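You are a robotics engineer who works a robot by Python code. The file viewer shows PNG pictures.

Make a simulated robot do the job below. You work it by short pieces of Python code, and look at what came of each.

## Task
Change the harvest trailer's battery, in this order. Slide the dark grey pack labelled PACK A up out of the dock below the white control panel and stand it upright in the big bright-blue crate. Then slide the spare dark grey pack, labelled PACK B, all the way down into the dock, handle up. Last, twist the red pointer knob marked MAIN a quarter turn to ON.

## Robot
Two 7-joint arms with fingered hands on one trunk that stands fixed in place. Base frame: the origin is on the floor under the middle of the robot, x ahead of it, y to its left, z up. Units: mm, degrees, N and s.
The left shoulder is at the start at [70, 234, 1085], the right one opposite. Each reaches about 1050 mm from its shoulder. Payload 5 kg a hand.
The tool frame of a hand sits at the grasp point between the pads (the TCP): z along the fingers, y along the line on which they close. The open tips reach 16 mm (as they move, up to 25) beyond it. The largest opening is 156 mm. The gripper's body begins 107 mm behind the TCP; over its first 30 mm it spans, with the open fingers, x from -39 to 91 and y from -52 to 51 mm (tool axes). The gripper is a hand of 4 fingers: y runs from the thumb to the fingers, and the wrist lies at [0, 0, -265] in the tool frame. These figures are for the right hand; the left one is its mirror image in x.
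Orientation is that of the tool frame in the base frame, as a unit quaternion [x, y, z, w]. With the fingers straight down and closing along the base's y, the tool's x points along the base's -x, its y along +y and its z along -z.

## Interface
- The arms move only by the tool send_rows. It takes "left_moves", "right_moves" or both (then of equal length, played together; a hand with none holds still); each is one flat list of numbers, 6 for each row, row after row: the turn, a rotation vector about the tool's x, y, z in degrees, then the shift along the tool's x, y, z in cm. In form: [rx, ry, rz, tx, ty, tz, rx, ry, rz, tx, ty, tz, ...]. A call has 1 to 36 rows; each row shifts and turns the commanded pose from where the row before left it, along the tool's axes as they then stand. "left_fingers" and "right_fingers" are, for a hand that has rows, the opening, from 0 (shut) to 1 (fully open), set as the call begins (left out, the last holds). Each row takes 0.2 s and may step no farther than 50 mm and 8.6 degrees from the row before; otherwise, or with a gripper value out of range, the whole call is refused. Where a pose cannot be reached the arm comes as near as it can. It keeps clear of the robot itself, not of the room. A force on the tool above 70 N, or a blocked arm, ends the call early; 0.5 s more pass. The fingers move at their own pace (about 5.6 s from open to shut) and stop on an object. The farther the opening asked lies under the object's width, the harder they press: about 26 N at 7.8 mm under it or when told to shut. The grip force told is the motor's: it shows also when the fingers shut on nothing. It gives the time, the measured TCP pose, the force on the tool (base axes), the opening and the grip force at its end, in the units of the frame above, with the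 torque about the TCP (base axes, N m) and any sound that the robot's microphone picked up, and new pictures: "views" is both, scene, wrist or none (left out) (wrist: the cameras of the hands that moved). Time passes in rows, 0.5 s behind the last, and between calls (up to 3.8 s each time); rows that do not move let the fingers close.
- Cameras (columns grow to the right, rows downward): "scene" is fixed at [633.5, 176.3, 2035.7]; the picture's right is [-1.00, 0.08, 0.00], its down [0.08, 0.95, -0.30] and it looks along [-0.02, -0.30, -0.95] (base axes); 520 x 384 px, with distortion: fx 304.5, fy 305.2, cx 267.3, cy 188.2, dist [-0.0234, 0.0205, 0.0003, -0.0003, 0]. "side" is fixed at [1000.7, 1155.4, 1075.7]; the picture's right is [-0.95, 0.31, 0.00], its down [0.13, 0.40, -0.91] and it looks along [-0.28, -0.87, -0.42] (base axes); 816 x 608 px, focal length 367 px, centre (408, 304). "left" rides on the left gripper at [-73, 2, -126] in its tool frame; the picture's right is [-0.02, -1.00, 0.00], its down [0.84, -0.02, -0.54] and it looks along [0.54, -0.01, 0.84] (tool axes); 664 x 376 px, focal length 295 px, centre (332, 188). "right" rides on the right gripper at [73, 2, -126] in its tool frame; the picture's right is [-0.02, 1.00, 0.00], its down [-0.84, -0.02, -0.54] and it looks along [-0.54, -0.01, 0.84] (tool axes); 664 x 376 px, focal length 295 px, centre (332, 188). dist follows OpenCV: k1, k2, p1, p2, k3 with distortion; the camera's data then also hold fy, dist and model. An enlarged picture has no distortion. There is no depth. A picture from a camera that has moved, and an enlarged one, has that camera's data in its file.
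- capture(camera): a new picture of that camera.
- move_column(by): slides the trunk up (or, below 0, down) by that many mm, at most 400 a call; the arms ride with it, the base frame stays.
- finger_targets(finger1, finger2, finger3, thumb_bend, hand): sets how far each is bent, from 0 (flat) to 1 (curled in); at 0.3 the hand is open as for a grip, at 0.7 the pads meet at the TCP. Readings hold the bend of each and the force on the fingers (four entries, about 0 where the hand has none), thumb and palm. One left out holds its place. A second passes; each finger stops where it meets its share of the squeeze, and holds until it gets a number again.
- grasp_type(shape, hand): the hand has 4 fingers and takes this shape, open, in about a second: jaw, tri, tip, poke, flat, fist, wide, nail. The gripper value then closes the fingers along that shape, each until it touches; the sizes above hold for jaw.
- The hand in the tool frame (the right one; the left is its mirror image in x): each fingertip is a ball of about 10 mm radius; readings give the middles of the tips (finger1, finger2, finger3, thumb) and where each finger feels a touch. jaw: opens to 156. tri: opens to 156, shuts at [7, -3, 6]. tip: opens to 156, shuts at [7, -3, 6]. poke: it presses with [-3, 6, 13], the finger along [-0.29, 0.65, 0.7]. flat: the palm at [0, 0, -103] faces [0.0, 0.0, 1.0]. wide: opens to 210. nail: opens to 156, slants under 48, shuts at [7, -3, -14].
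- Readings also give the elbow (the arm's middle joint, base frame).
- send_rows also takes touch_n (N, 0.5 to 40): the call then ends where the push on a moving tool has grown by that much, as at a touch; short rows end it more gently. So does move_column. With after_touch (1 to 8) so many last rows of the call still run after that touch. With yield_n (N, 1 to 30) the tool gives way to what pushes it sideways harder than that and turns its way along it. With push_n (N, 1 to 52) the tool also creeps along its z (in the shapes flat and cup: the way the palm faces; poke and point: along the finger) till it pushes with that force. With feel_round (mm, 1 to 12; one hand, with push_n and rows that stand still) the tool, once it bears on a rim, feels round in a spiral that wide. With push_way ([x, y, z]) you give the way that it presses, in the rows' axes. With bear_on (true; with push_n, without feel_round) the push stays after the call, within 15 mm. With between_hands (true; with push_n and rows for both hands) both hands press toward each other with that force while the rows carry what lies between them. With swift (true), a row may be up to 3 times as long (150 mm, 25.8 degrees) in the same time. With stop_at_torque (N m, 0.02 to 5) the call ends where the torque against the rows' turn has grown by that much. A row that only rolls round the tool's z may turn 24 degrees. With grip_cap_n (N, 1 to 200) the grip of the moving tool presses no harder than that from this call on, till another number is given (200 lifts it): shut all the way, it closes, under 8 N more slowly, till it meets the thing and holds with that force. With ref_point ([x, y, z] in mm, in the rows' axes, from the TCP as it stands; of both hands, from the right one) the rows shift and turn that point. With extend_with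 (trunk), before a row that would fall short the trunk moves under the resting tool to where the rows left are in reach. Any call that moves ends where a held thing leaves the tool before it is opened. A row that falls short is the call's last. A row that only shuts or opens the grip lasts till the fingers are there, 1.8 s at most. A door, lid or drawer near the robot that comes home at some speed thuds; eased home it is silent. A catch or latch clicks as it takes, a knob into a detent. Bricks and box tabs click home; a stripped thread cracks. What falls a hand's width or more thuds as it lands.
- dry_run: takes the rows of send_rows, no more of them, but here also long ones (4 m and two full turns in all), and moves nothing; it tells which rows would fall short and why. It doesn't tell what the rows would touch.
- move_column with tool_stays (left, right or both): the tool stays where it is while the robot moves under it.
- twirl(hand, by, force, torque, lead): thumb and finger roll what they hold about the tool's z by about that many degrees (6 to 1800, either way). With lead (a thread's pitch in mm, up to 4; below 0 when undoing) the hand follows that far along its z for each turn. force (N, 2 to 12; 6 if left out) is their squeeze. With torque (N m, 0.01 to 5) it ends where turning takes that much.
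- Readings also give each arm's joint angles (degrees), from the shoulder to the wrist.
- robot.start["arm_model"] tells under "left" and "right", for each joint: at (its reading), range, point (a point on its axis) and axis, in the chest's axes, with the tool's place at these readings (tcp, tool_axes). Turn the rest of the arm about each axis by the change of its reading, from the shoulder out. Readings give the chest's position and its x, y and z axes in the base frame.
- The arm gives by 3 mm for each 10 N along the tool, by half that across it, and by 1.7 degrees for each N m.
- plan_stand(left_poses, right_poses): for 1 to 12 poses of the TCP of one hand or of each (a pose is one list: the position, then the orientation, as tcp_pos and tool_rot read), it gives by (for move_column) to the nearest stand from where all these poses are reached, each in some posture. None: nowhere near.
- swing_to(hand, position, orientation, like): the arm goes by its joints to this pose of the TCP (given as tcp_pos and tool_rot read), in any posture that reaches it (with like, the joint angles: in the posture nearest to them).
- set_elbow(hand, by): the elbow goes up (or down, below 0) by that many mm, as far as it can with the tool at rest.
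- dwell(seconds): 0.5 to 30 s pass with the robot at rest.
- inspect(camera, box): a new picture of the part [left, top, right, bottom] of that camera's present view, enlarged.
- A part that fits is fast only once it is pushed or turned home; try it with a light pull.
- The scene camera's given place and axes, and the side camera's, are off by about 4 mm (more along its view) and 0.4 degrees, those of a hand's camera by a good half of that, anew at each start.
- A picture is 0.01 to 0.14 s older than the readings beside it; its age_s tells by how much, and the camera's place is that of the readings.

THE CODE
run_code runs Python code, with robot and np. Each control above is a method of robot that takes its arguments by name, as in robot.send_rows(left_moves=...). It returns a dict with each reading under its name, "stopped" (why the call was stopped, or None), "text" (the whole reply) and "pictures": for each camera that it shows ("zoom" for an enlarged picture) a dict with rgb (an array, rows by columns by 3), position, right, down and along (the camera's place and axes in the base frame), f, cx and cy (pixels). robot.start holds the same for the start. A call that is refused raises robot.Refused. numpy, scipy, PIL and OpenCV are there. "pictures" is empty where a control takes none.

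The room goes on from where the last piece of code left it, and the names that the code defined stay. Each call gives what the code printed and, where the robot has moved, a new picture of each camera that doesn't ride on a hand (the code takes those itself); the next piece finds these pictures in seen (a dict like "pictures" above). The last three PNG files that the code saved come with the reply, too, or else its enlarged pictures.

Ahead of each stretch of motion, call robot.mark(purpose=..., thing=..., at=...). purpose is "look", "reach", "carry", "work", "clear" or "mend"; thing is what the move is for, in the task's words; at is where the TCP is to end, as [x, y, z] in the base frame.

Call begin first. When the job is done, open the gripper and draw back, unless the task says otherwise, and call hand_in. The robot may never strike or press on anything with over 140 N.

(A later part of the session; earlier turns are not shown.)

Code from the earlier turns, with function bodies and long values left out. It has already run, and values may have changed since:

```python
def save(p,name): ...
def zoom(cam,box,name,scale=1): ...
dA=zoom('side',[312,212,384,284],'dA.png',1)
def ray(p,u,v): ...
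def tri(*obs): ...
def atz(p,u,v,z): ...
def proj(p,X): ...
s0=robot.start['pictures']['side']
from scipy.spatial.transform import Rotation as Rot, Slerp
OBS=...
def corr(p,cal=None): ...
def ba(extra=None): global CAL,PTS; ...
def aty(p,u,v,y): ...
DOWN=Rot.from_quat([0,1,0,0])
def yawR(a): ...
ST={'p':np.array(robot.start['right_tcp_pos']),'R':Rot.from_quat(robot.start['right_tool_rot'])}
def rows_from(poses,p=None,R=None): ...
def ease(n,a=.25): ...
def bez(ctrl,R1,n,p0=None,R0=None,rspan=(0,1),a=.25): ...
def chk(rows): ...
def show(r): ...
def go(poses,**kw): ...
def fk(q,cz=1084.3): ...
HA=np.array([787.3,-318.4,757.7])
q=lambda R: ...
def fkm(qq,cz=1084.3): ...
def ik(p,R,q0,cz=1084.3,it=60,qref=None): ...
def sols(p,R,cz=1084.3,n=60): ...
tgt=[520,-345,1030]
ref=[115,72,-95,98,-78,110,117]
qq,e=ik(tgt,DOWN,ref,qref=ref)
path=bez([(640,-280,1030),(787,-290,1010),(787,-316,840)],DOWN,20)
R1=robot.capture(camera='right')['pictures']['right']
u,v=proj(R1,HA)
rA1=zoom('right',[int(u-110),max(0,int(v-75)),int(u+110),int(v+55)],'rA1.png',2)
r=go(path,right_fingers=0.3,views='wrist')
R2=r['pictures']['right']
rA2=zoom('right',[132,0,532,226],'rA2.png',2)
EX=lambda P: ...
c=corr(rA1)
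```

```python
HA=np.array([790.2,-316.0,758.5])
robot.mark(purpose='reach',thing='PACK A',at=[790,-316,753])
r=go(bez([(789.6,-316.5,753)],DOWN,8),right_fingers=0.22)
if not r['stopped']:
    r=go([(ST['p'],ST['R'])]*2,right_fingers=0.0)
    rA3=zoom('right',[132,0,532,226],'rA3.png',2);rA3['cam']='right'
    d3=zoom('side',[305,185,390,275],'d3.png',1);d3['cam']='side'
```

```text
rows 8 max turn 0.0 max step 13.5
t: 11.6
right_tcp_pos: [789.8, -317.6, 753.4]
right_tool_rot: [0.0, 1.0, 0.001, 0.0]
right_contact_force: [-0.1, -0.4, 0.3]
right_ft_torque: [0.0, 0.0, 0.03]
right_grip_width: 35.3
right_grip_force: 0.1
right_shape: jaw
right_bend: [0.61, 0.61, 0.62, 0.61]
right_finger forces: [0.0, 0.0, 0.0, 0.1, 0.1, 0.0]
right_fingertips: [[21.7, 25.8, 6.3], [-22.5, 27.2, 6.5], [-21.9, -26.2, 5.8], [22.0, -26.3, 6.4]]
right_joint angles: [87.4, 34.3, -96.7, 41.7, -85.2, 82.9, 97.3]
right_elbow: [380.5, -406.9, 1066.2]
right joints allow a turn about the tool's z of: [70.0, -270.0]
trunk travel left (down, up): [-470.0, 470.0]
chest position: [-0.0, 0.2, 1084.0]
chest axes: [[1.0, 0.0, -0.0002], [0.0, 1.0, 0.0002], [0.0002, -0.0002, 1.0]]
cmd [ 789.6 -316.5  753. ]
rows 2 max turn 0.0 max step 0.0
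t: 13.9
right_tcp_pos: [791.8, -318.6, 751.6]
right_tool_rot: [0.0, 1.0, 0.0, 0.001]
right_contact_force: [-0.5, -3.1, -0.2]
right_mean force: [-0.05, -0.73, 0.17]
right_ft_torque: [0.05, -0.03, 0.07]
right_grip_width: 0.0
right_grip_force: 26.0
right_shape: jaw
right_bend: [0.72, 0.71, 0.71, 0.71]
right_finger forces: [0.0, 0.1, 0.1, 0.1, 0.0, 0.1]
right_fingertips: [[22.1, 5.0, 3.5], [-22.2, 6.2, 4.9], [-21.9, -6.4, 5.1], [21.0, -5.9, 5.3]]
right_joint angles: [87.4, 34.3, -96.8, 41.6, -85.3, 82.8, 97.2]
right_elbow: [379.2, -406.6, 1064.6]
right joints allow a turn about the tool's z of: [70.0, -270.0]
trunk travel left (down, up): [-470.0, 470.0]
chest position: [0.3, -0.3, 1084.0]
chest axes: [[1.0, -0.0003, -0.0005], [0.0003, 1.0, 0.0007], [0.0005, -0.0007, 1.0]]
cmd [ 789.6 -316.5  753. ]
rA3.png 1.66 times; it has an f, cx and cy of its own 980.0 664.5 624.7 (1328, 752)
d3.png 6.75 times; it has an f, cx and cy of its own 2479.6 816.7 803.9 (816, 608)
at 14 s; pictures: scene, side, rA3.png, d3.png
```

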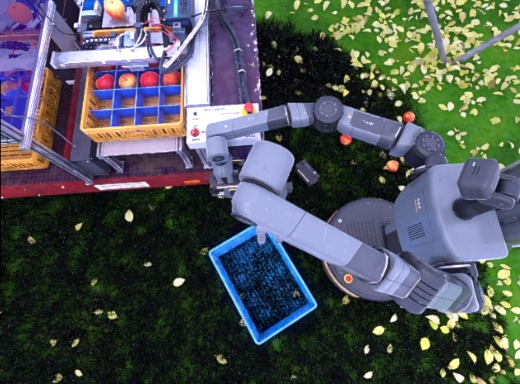

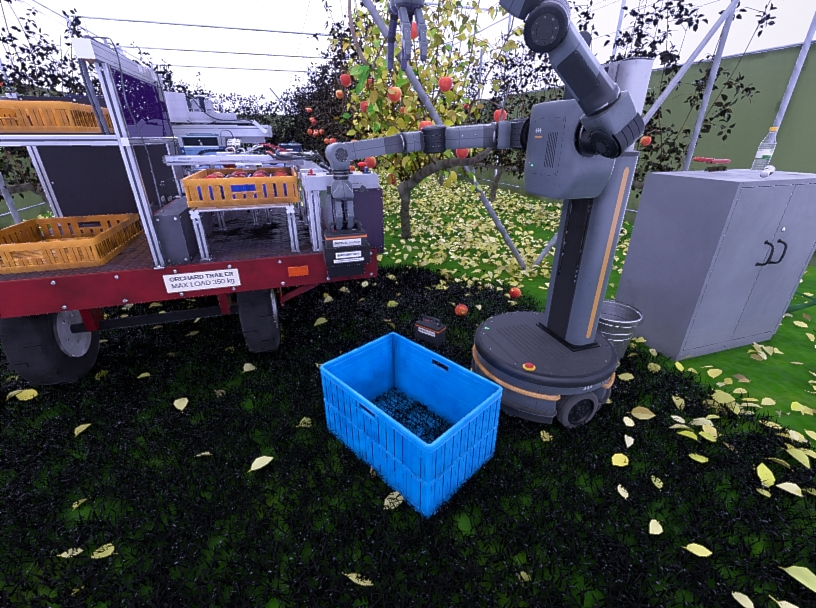

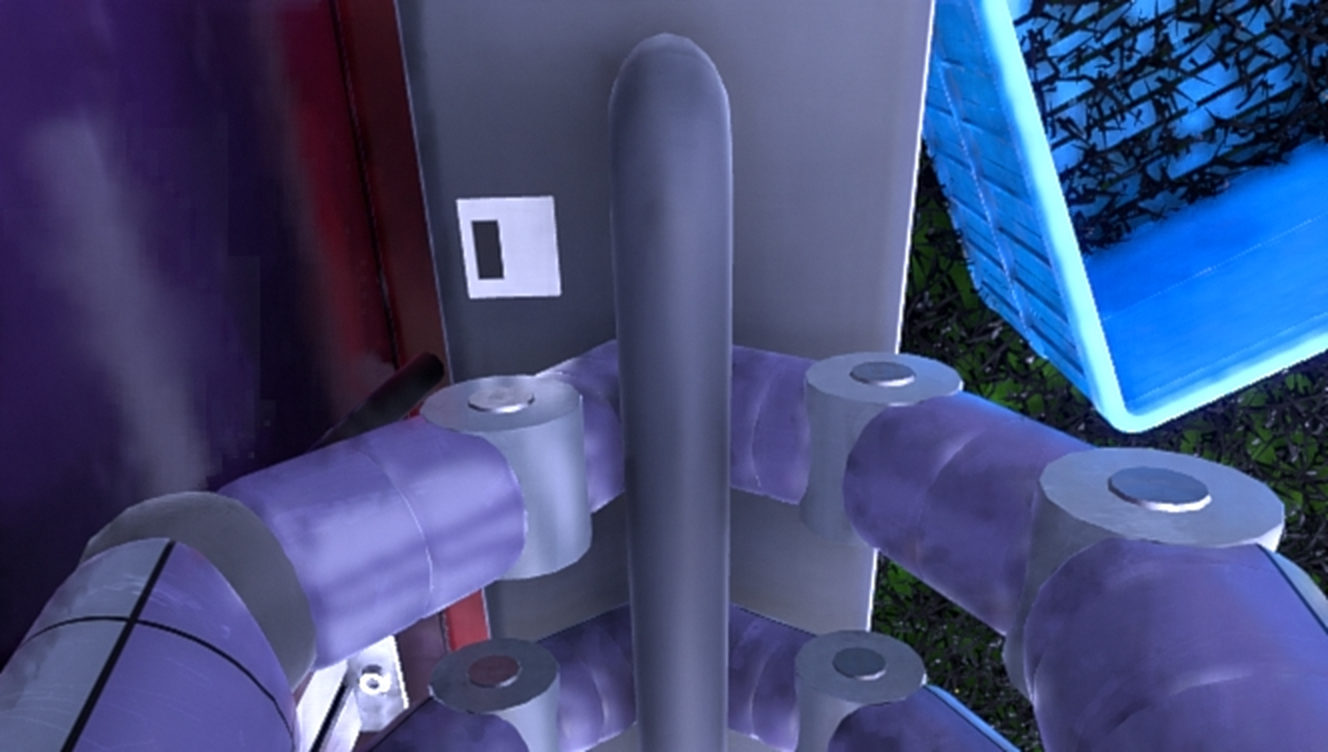

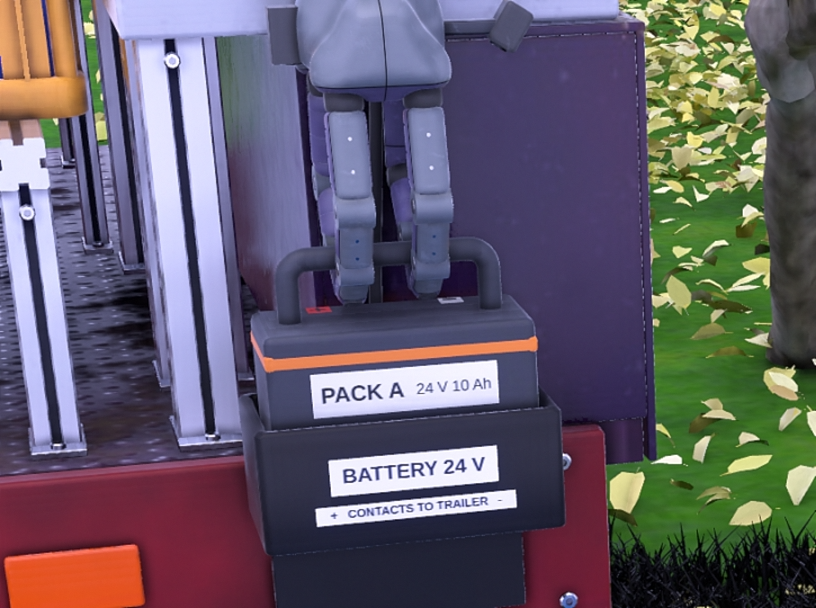

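```python
robot.mark(purpose='work',thing='PACK A',at=[790,-316,800])
r=go(bez([(789.6,-315.8,800)],DOWN,8))
rA4=zoom('right',[132,0,532,226],'rA4.png',2);rA4['cam']='right'
d4=zoom('side',[305,175,390,275],'d4.png',1);d4['cam']='side'
```

```text
rows 8 max turn 0.0 max step 7.3
t: 16.6
right_tcp_pos: [790.0, -316.0, 800.8]
right_tool_rot: [0.0, 1.0, 0.001, 0.001]
right_contact_force: [-0.6, 0.1, -19.3]
right_ft_torque: [0.02, -0.14, 0.05]
right_grip_width: 0.0
right_grip_force: 25.8
right_shape: jaw
right_bend: [0.72, 0.72, 0.73, 0.71]
right_finger forces: [22.4, 0.0, 0.1, 0.0, 23.0, 0.1]
right_fingertips: [[22.1, 5.0, 3.5], [-22.0, 5.4, 5.0], [-21.6, -3.3, 4.3], [21.3, -4.8, 4.6]]
right_touch: [[21.7, 2.6, -0.3], -, -, [21.9, -2.5, -2.1]]
right_joint angles: [91.2, 35.6, -96.0, 44.2, -85.5, 86.7, 98.5]
right_elbow: [371.2, -410.9, 1087.1]
right joints allow a turn about the tool's z of: [70.0, -270.0]
trunk travel left (down, up): [-470.0, 470.0]
chest position: [2.0, -2.0, 1083.4]
chest axes: [[1.0, 0.0, -0.0023], [0.0, 1.0, 0.0011], [0.0023, -0.0011, 1.0]]
cmd [ 789.6 -315.8  800. ]
rA4.png 1.66 times; it has an f, cx and cy of its own 980.0 664.5 624.7 (1328, 752)
d4.png 6.08 times; it has an f, cx and cy of its own 2231.7 775.8 784.3 (816, 608)
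at 17 s; pictures: scene, side, rA4.png, d4.png
```

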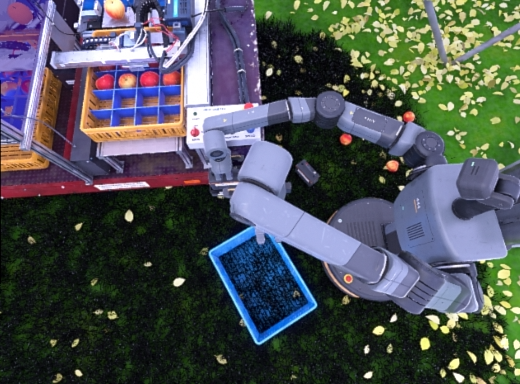

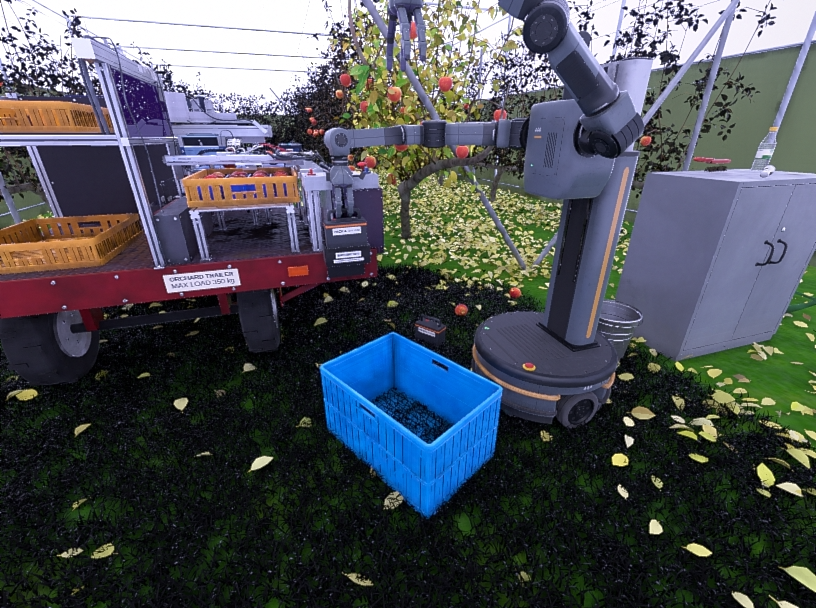

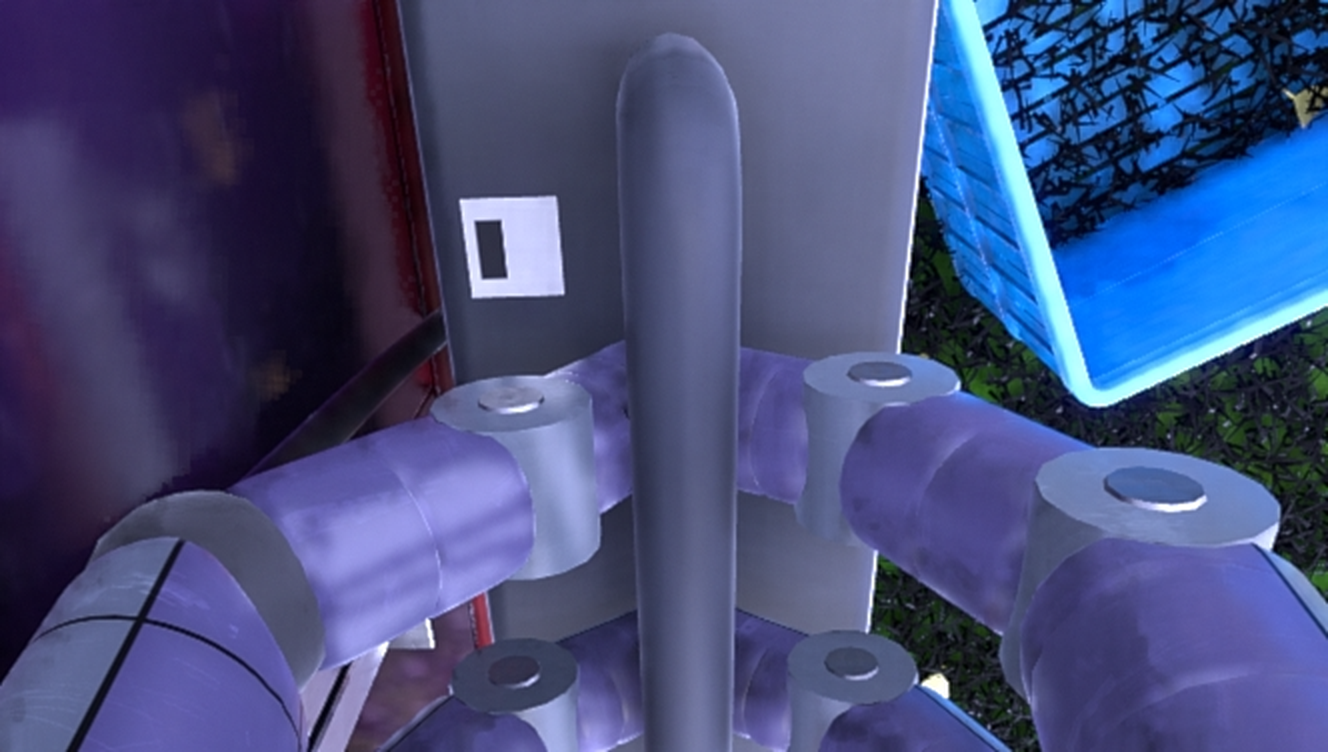

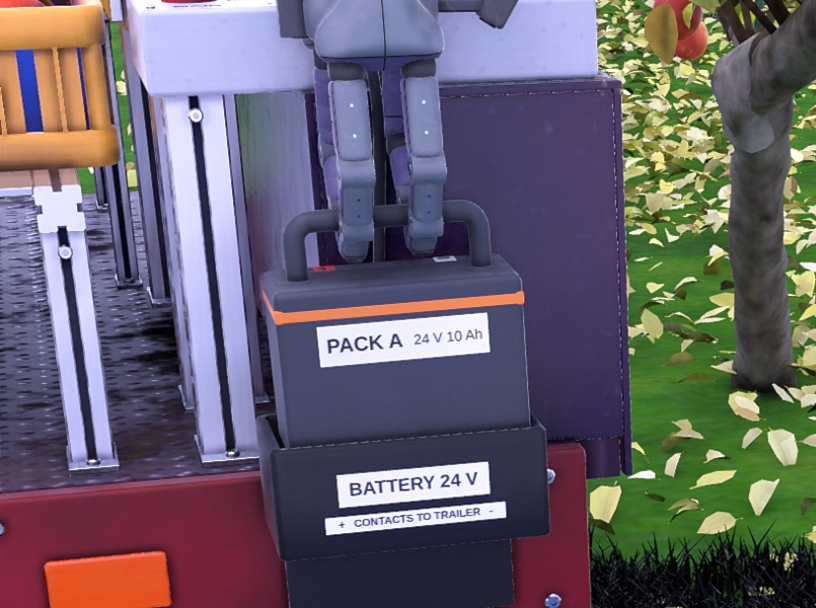

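```python
robot.mark(purpose='carry',thing='PACK A',at=[668,115,150])
path=bez([(789.6,-315.8,880),(789.6,-315.8,940),(775,-200,900),(668,115,900),(668,115,610)],DOWN,32,a=.2)
print(np.array([p for p,_ in path]))
d=robot.dry_run(right_moves=rows_from(path));print(d['text'])
```

```text
[[ 789.6 -315.8  802.8]
 [ 789.6 -315.8  810.6]
 [ 789.6 -315.5  823.8]
 [ 789.3 -314.2  841.6]
 [ 788.4 -309.   862.6]
 [ 785.7 -295.4  881.9]
 [ 781.  -274.1  893.3]
 [ 775.4 -250.4  898. ]
 [ 769.4 -226.4  899. ]
 [ 763.2 -202.4  897.6]
 [ 756.9 -178.7  894.5]
 [ 750.4 -155.2  890.1]
 [ 743.9 -131.9  884.4]
 [ 737.4 -108.9  877.7]
 [ 730.9  -86.3  869.9]
 [ 724.3  -64.2  861. ]
 [ 717.9  -42.5  850.9]
 [ 711.5  -21.4  839.5]
 [ 705.2   -1.   826.8]
 [ 699.2   18.4  812.7]
 [ 693.4   36.7  797. ]
 [ 688.1   53.6  779.7]
 [ 683.2   68.9  760.8]
 [ 678.8   82.2  740.4]
 [ 675.2   93.4  718.6]
 [ 672.3  102.2  695.6]
 [ 670.2  108.5  672.5]
 [ 668.9  112.3  651.3]
 [ 668.3  114.1  633.5]
 [ 668.1  114.8  620.4]
 [ 668.   115.   612.7]
 [ 668.   115.   610. ]]
every row is in reach
right fingertips at the last pose, as now bent (base frame): [[647.0, 120.0, 606.0], [691.0, 120.0, 605.0], [691.0, 112.0, 606.0], [647.0, 110.0, 605.0]]
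at 17 s; pictures: scene, side
```

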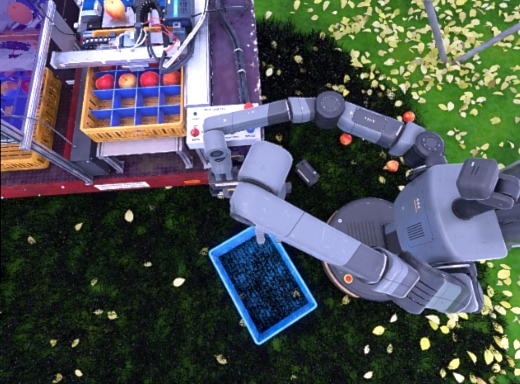

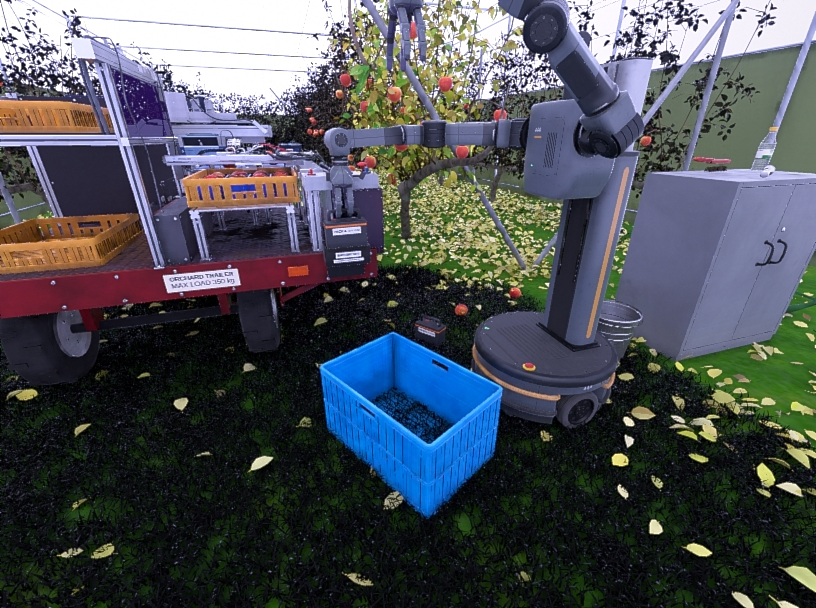

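```python
r=go(path)
u,v=proj(s0,ST['p']-[0,0,70]);print(u,v)
d5=zoom('side',[int(u-55),int(v-50),int(u+55),int(v+50)],'d5.png',1);d5['cam']='side'
sD=zoom('scene',[200,155,270,207],'sD.png',2);sD['cam']='scene'
dD=zoom('side',[312,222,384,284],'dD.png',1);dD['cam']='side'
```

```text
rows 32 max turn 0.0 max step 24.8
t: 24.1
right_tcp_pos: [669.3, 114.0, 610.4]
right_tool_rot: [0.0, 1.0, 0.0, 0.001]
right_contact_force: [-0.1, -0.1, -21.0]
right_ft_torque: [0.02, -0.11, -0.01]
right_grip_width: 0.0
right_grip_force: 25.8
right_shape: jaw
right_bend: [0.72, 0.71, 0.72, 0.71]
right_finger forces: [0.0, 0.1, 0.0, 0.0, 23.5, 0.0]
right_fingertips: [[22.1, 5.0, 3.5], [-22.0, 6.2, 5.0], [-22.4, -3.8, 3.5], [21.3, -4.8, 4.6]]
right_touch: [-, -, -, [21.6, -2.5, -1.4]]
right_joint angles: [77.6, -0.3, -102.2, 44.2, -90.4, 72.6, 136.0]
right_elbow: [412.6, -200.1, 1001.8]
right joints allow a turn about the tool's z of: [30.0, -300.0]
trunk travel left (down, up): [-470.0, 470.0]
chest position: [0.8, 2.1, 1083.8]
chest axes: [[1.0, 0.0, -0.0022], [0.0, 1.0, -0.0003], [0.0022, 0.0003, 1.0]]
cmd [668. 115. 610.]
406.819034061128 314.17595995674765
d5.png 6.08 times; it has an f, cx and cy of its own 2231.7 420.2 243.2 (816, 608)
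sD.png 7.41 times; it has an f, cx and cy of its own 4510.6 999.3 492.3 (1040, 770)
dD.png 9.81 times; it has an f, cx and cy of its own 3599.5 996.4 804.1 (816, 608)
at 24 s; pictures: scene, side, d5.png, sD.png, dD.png
```

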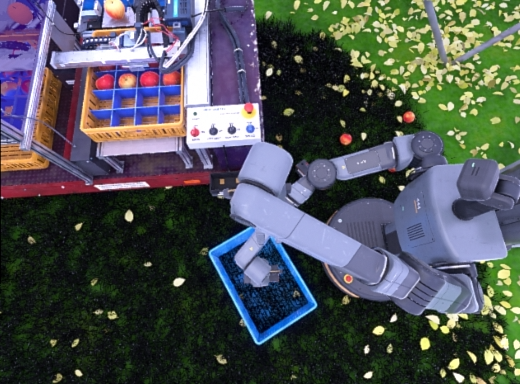

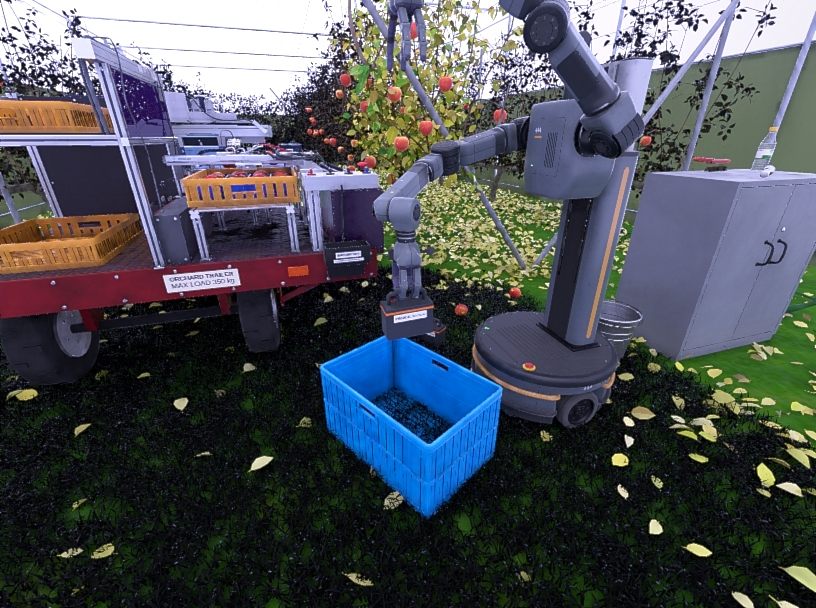

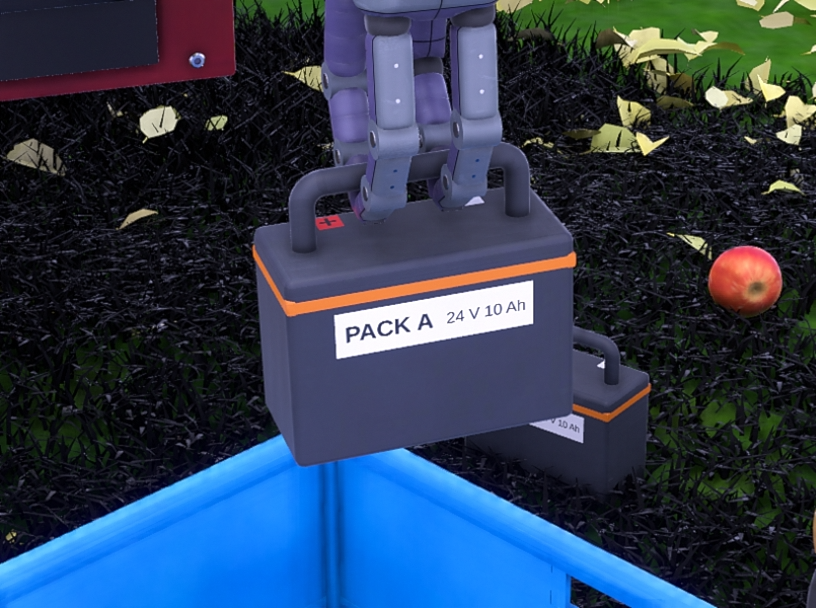

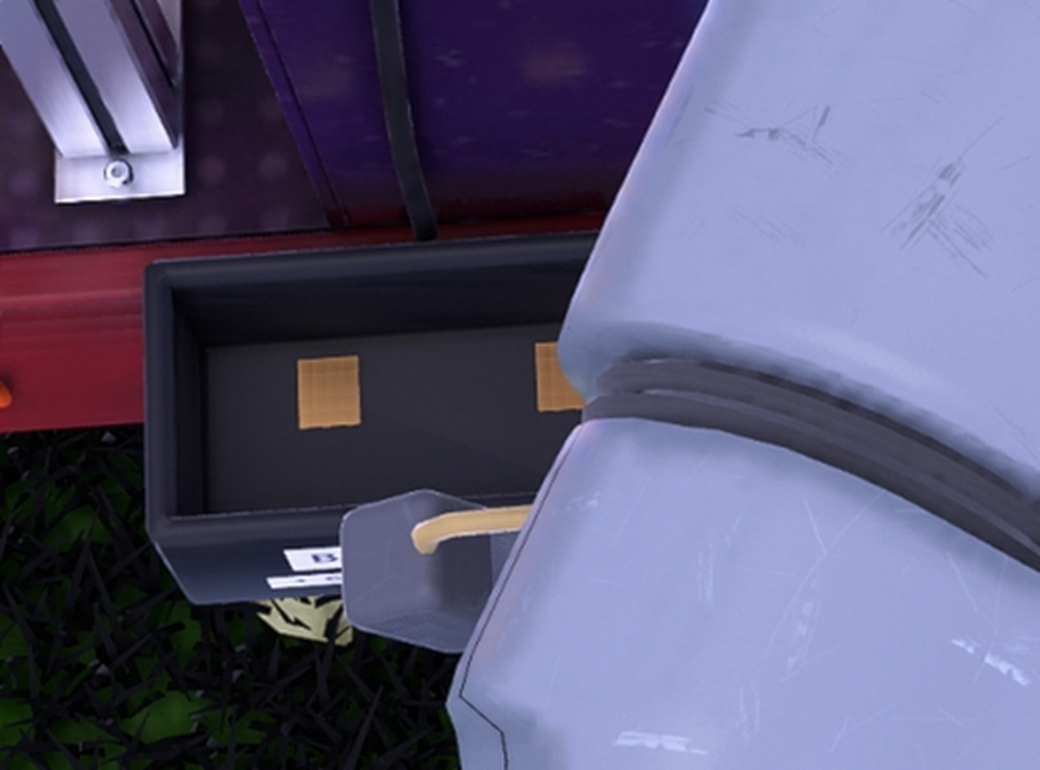

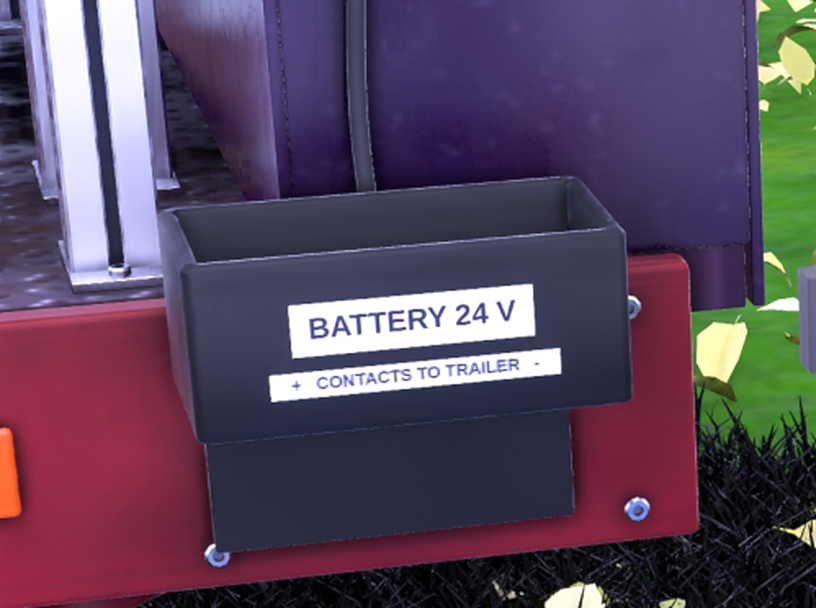

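```python
c=corr(d5);print(aty(c,300,466,150),aty(c,571,414,150),'orange',aty(c,290,309,151),aty(c,574,261,151),'post',aty(c,304,247,114),aty(c,518,211,114))
def col(by,**kw):
    r=robot.move_column(by=by,**kw)
    print('\n'.join(l for l in r['text'].split('\n') if not l.startswith('left_')))
    if r['stopped'] : ST['p']=np.array(r['right_tcp_pos'])
    elif 'tool_stays' not in kw: ST['p']=ST['p']+[0,0,by]
    return r
r=col(-400)
r5=robot.capture(camera='right')['pictures']['right'];save(r5,'r5.png')
```

```text
[744. 150. 466.] [587.9 150.  470.5] orange [747.2 151.  561.2] [589.2 151.  565.2] post [729.1 114.  577.7] [607.8 114.  581.6]
t: 29.6
right_tcp_pos: [668.3, 115.0, 211.5]
right_tool_rot: [0.001, 1.0, 0.0, 0.002]
right_contact_force: [0.0, 0.4, -21.0]
right_ft_torque: [-0.02, -0.12, 0.01]
right_grip_width: 0.0
right_grip_force: 26.4
right_shape: jaw
right_bend: [0.72, 0.71, 0.72, 0.71]
right_finger forces: [22.4, 0.0, 0.1, 0.0, 23.1, 0.0]
right_fingertips: [[22.0, 5.2, 5.4], [-21.5, 6.9, 6.6], [-21.9, -5.3, 4.4], [21.6, -4.1, 5.1]]
right_touch: [[22.0, 4.0, 0.5], -, -, [22.4, -1.2, -0.5]]
right_joint angles: [77.5, -0.2, -102.0, 44.3, -90.6, 72.6, 136.1]
right_elbow: [411.9, -198.3, 601.8]
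trunk travel left (down, up): [-70.0, 870.0]
chest position: [1.0, -0.6, 684.1]
chest axes: [[1.0, 0.0, -0.0019], [0.0, 1.0, -0.0004], [0.0019, 0.0004, 1.0]]
at 30 s; pictures: scene, side, r5.png
```

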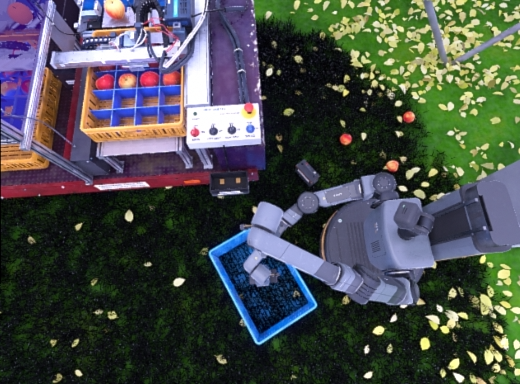

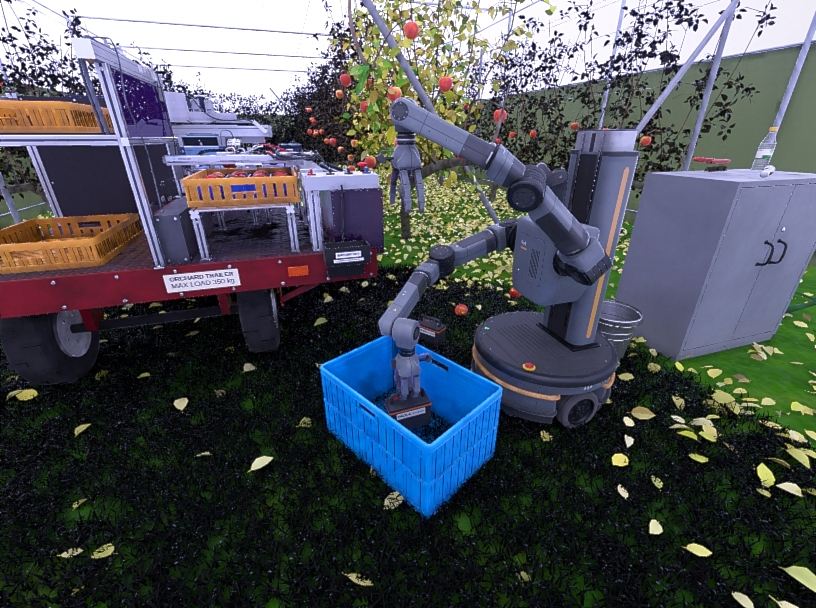

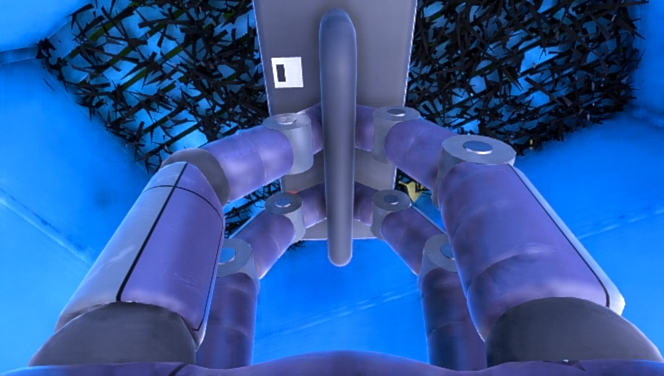

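```python
ST['p']=np.array([668.,115.,210.])
zs=list(np.arange(205,159,-5.))+list(np.arange(157,135,-3.))
r=go([(np.array([668.,115.,z]),DOWN) for z in zs],touch_n=16,views='wrist')
save(r['pictures']['right'],'r6.png')
d6=zoom('side',[360,360,460,450],'d6.png',1)
```

```text
rows 18 max turn 0.0 max step 5.0
t: 33.8
right_tcp_pos: [668.4, 114.6, 146.4]
right_tool_rot: [0.0, 1.0, 0.0, 0.003]
right_contact_force: [-1.6, -0.1, -13.1]
right_ft_torque: [-0.02, -0.32, 0.02]
right_grip_width: 0.0
right_grip_force: 25.7
right_shape: jaw
right_bend: [0.72, 0.71, 0.72, 0.71]
right_finger forces: [0.0, 0.0, 0.0, 0.1, 0.0, 0.1]
right_fingertips: [[22.0, 5.2, 5.4], [-21.5, 6.9, 6.6], [-21.9, -5.3, 4.4], [21.6, -4.1, 5.1]]
right_joint angles: [71.7, -4.5, -103.3, 35.2, -91.7, 68.1, 132.3]
right_elbow: [397.6, -173.4, 570.5]
right joints allow a turn about the tool's z of: [40.0, -300.0]
trunk travel left (down, up): [-71.0, 869.0]
chest position: [0.7, -0.6, 683.9]
chest axes: [[1.0, -0.0001, -0.0014], [0.0, 1.0, -0.0003], [0.0014, 0.0003, 1.0]]
stopped in row 18 (right hand): the force on the tool changed by as much as was asked; the commanded pose now lies on the row's line, as far along as the tool got
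cmd [668.4 114.6 146.4]
d6.png 6.75 times; it has an f, cx and cy of its own 2479.6 394.5 -378.3 (816, 608)
at 34 s; pictures: scene, side, r6.png, d6.png
```

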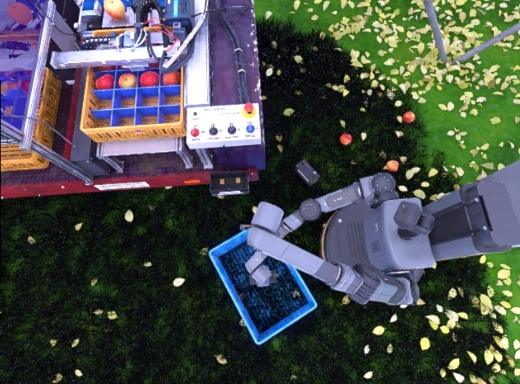

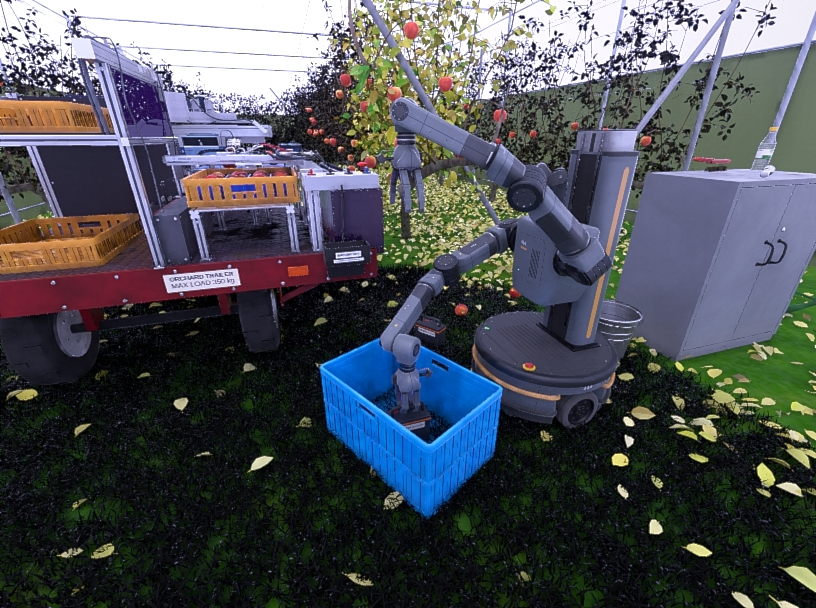

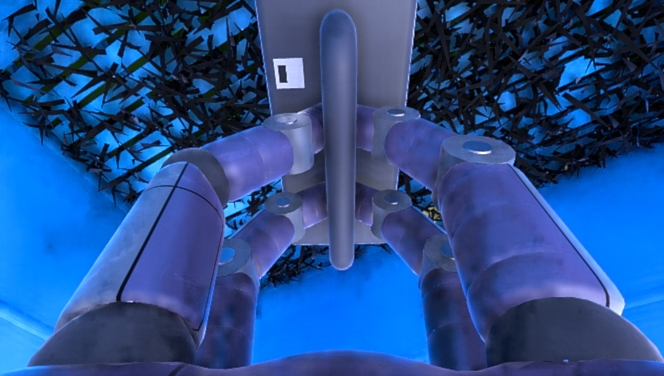

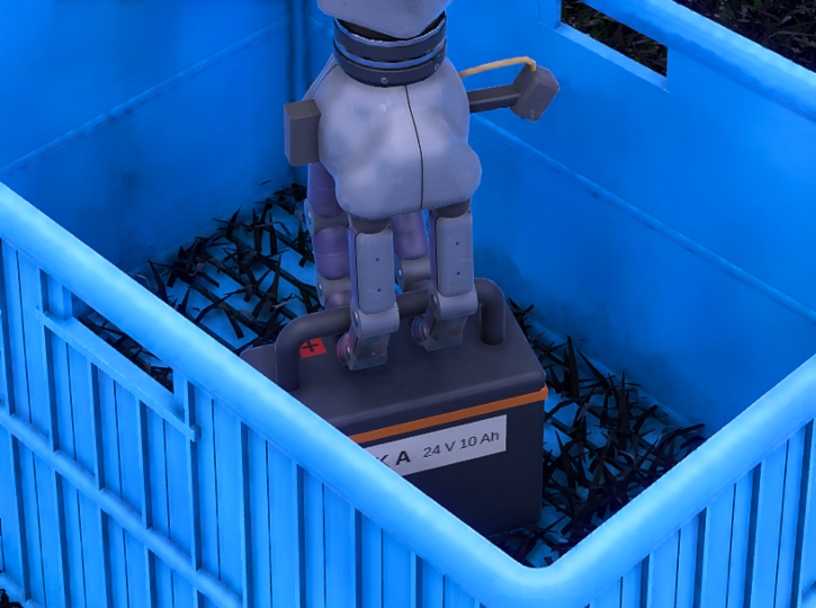

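```python
robot.mark(purpose='clear',thing='PACK A',at=[668,115,394])
p=ST['p'].copy();Rr=ST['R']
r=go([(p-[0,0,1.5],Rr)]+[(p-[0,0,3],Rr)]*8,right_fingers=0.27,views='wrist')
save(r['pictures']['right'],'r7.png')
if r['right_grip_width']>35 and abs(r['right_contact_force'][2])<4:
    r=col(250)
    d7=zoom('side',[360,360,460,450],'d7.png',1)
sD2=zoom('scene',[197,157,267,209],'sD2.png',2);sD2['cam']='scene'
```

```text
rows 9 max turn 0.0 max step 1.5
t: 36.5
right_tcp_pos: [669.0, 115.1, 143.2]
right_tool_rot: [0.001, 1.0, 0.001, 0.001]
right_contact_force: [-0.5, -0.8, 0.4]
right_mean force: [0.01, -0.05, -0.04]
right_ft_torque: [0.0, -0.03, 0.02]
right_grip_width: 42.2
right_grip_force: 0.0
right_shape: jaw
right_bend: [0.59, 0.59, 0.59, 0.59]
right_finger forces: [0.0, 0.0, 0.0, 0.1, 0.0, 0.0]
right_fingertips: [[21.8, 31.1, 5.9], [-21.4, 31.2, 7.3], [-22.0, -31.6, 5.7], [21.7, -31.5, 6.5]]
right_joint angles: [71.0, -5.5, -103.1, 33.0, -91.4, 68.1, 131.0]
right_elbow: [394.4, -168.4, 566.4]
right joints allow a turn about the tool's z of: [40.0, -300.0]
trunk travel left (down, up): [-71.0, 869.0]
chest position: [0.5, -0.2, 684.7]
chest axes: [[1.0, 0.0, -0.0002], [0.0, 1.0, 0.0], [0.0002, 0.0, 1.0]]
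cmd [668.4 114.6 143.4]
t: 40.1
right_tcp_pos: [668.8, 115.4, 392.3]
right_tool_rot: [0.001, 1.0, 0.001, 0.001]
right_contact_force: [-0.3, 1.0, 0.4]
right_ft_torque: [0.02, -0.01, -0.01]
right_grip_width: 42.2
right_grip_force: 0.0
right_shape: jaw
right_bend: [0.59, 0.59, 0.59, 0.59]
right_finger forces: [0.0, 0.0, 0.1, 0.0, 0.0, 0.0]
right_fingertips: [[21.8, 31.1, 5.9], [-21.4, 31.2, 7.3], [-22.0, -31.6, 5.7], [21.7, -31.5, 6.5]]
right_joint angles: [71.0, -5.5, -103.3, 32.8, -91.2, 68.0, 130.9]
right_elbow: [396.4, -168.7, 812.9]
trunk travel left (down, up): [-321.0, 619.0]
chest position: [0.2, 1.2, 934.8]
chest axes: [[1.0, 0.0, -0.0002], [0.0, 1.0, 0.0], [0.0002, 0.0, 1.0]]
d7.png 6.75 times; it has an f, cx and cy of its own 2479.6 394.5 -378.3 (816, 608)
sD2.png 7.42 times; it has an f, cx and cy of its own 4517.8 1044.9 462.3 (1040, 770)
at 40 s; pictures: scene, side, r7.png, d7.png, sD2.png
```

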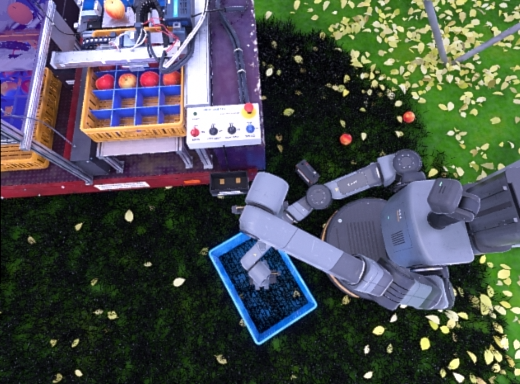

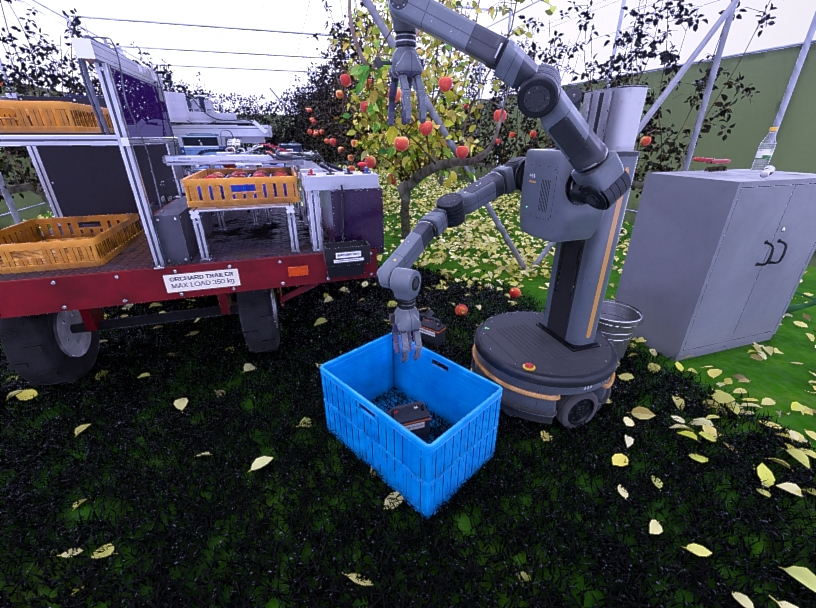

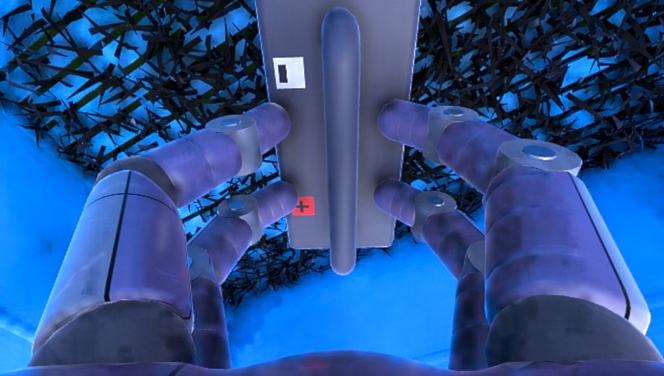

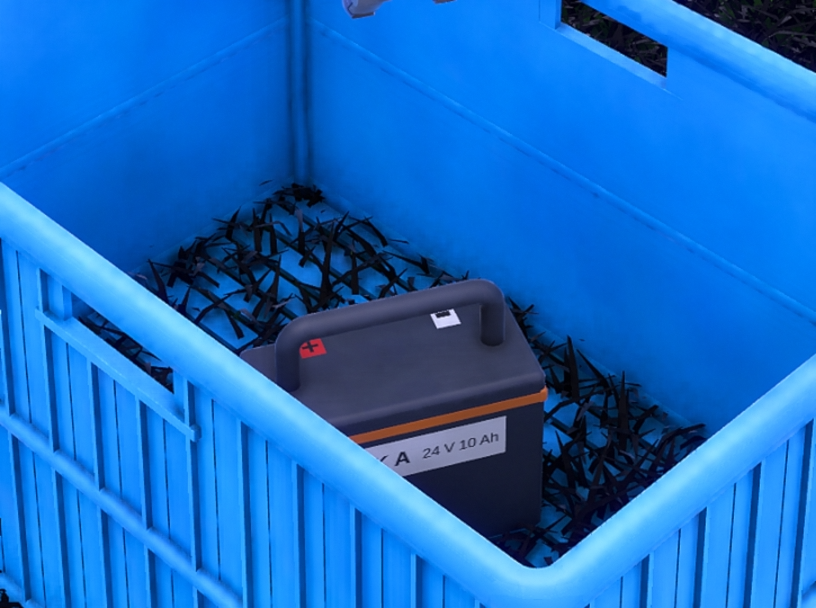

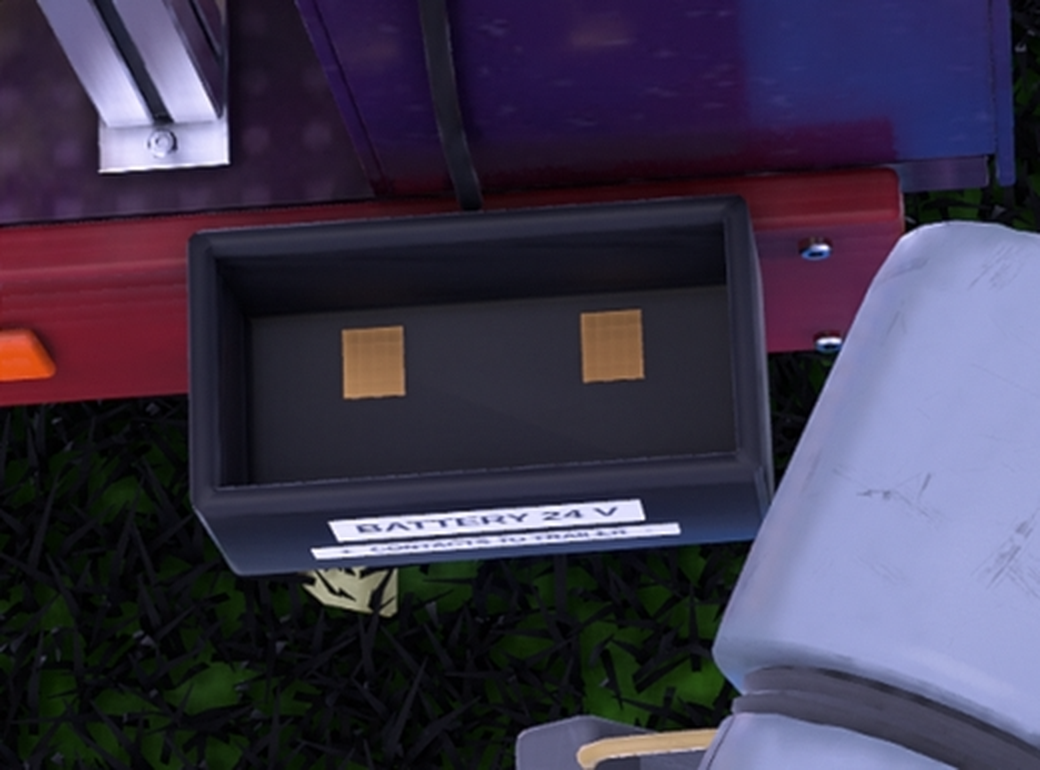

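```python
c=corr(sD2);print('dock inner',[atz(c,*uv,670) for uv in [(218,260),(724,220),(737,453),(219,489)]])
ST['p']=np.array([668.8,115.2,392.8])
HB=(PTS['Bp1']+PTS['Bp2'])/2+[0,0,37];print(HB)
RB=yawR(-54.7)
path=bez([(560,-170,400),(330,-520,440),(HB[0],HB[1],235)],RB,28)
d=robot.dry_run(right_moves=rows_from(path));print(d['text'])
print(np.array([p for p,_ in path])[::3])
if 'every row' in d['text']:
    robot.mark(purpose='reach',thing='PACK B',at=[float(HB[0]),float(HB[1]),138])
    r=go(path,views='wrist')
    rB2=zoom('right',[132,0,532,226],'rB2.png',2);rB2['cam']='right'
    d8=zoom('side',[385,270,475,355],'d8.png',1);d8['cam']='side'
```

```text
dock inner [array([ 871. , -351.8,  670. ]), array([ 707.1, -353.3,  670. ]), array([ 707. , -273.7,  670. ]), array([ 872. , -274.1,  670. ])]
[ 314.8 -550.6  141.8]
every row is in reach
right fingertips at the last pose, as now bent (base frame): [[328.0, -515.0, 230.0], [353.0, -551.0, 230.0], [303.0, -587.0, 230.0], [277.0, -551.0, 230.0]]
[[ 667.5  111.7  392.9]
 [ 647.9   63.   394.4]
 [ 607.1  -28.3  397.8]
 [ 558.8 -126.2  400.4]
 [ 507.6 -222.6  399.8]
 [ 454.1 -317.6  392.9]
 [ 399.6 -410.3  374.4]
 [ 347.9 -495.5  332. ]
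 [ 319.  -543.1  265.4]
 [ 314.8 -550.6  235. ]]
rows 28 max turn 2.4 max step 36.4
t: 46.2
right_tcp_pos: [316.3, -551.9, 235.3]
right_tool_rot: [0.46, 0.888, -0.001, -0.001]
right_contact_force: [0.1, -0.4, 0.2]
right_ft_torque: [0.03, 0.03, 0.01]
right_grip_width: 42.4
right_grip_force: 0.1
right_shape: jaw
right_bend: [0.59, 0.59, 0.59, 0.59]
right_finger forces: [0.0, 0.0, 0.0, 0.1, 0.1, 0.0]
right_fingertips: [[21.8, 31.1, 5.9], [-21.4, 31.2, 7.3], [-22.0, -31.6, 5.7], [21.7, -31.5, 6.5]]
right_joint angles: [58.4, 81.6, -122.9, 81.8, -83.4, 26.0, 142.5]
right_elbow: [128.4, -575.9, 878.6]
right joints allow a turn about the tool's z of: [30.0, -310.0]
trunk travel left (down, up): [-321.0, 619.0]
chest position: [0.1, 1.0, 935.2]
chest axes: [[1.0, 0.0, -0.0001], [0.0, 1.0, 0.0003], [0.0001, -0.0003, 1.0]]
cmd [ 314.8 -550.6  235. ]
rB2.png 1.66 times; it has an f, cx and cy of its own 980.0 664.5 624.7 (1328, 752)
d8.png 7.15 times; it has an f, cx and cy of its own 2625.5 250.6 243.2 (816, 608)
at 46 s; pictures: scene, side, rB2.png, d8.png
```

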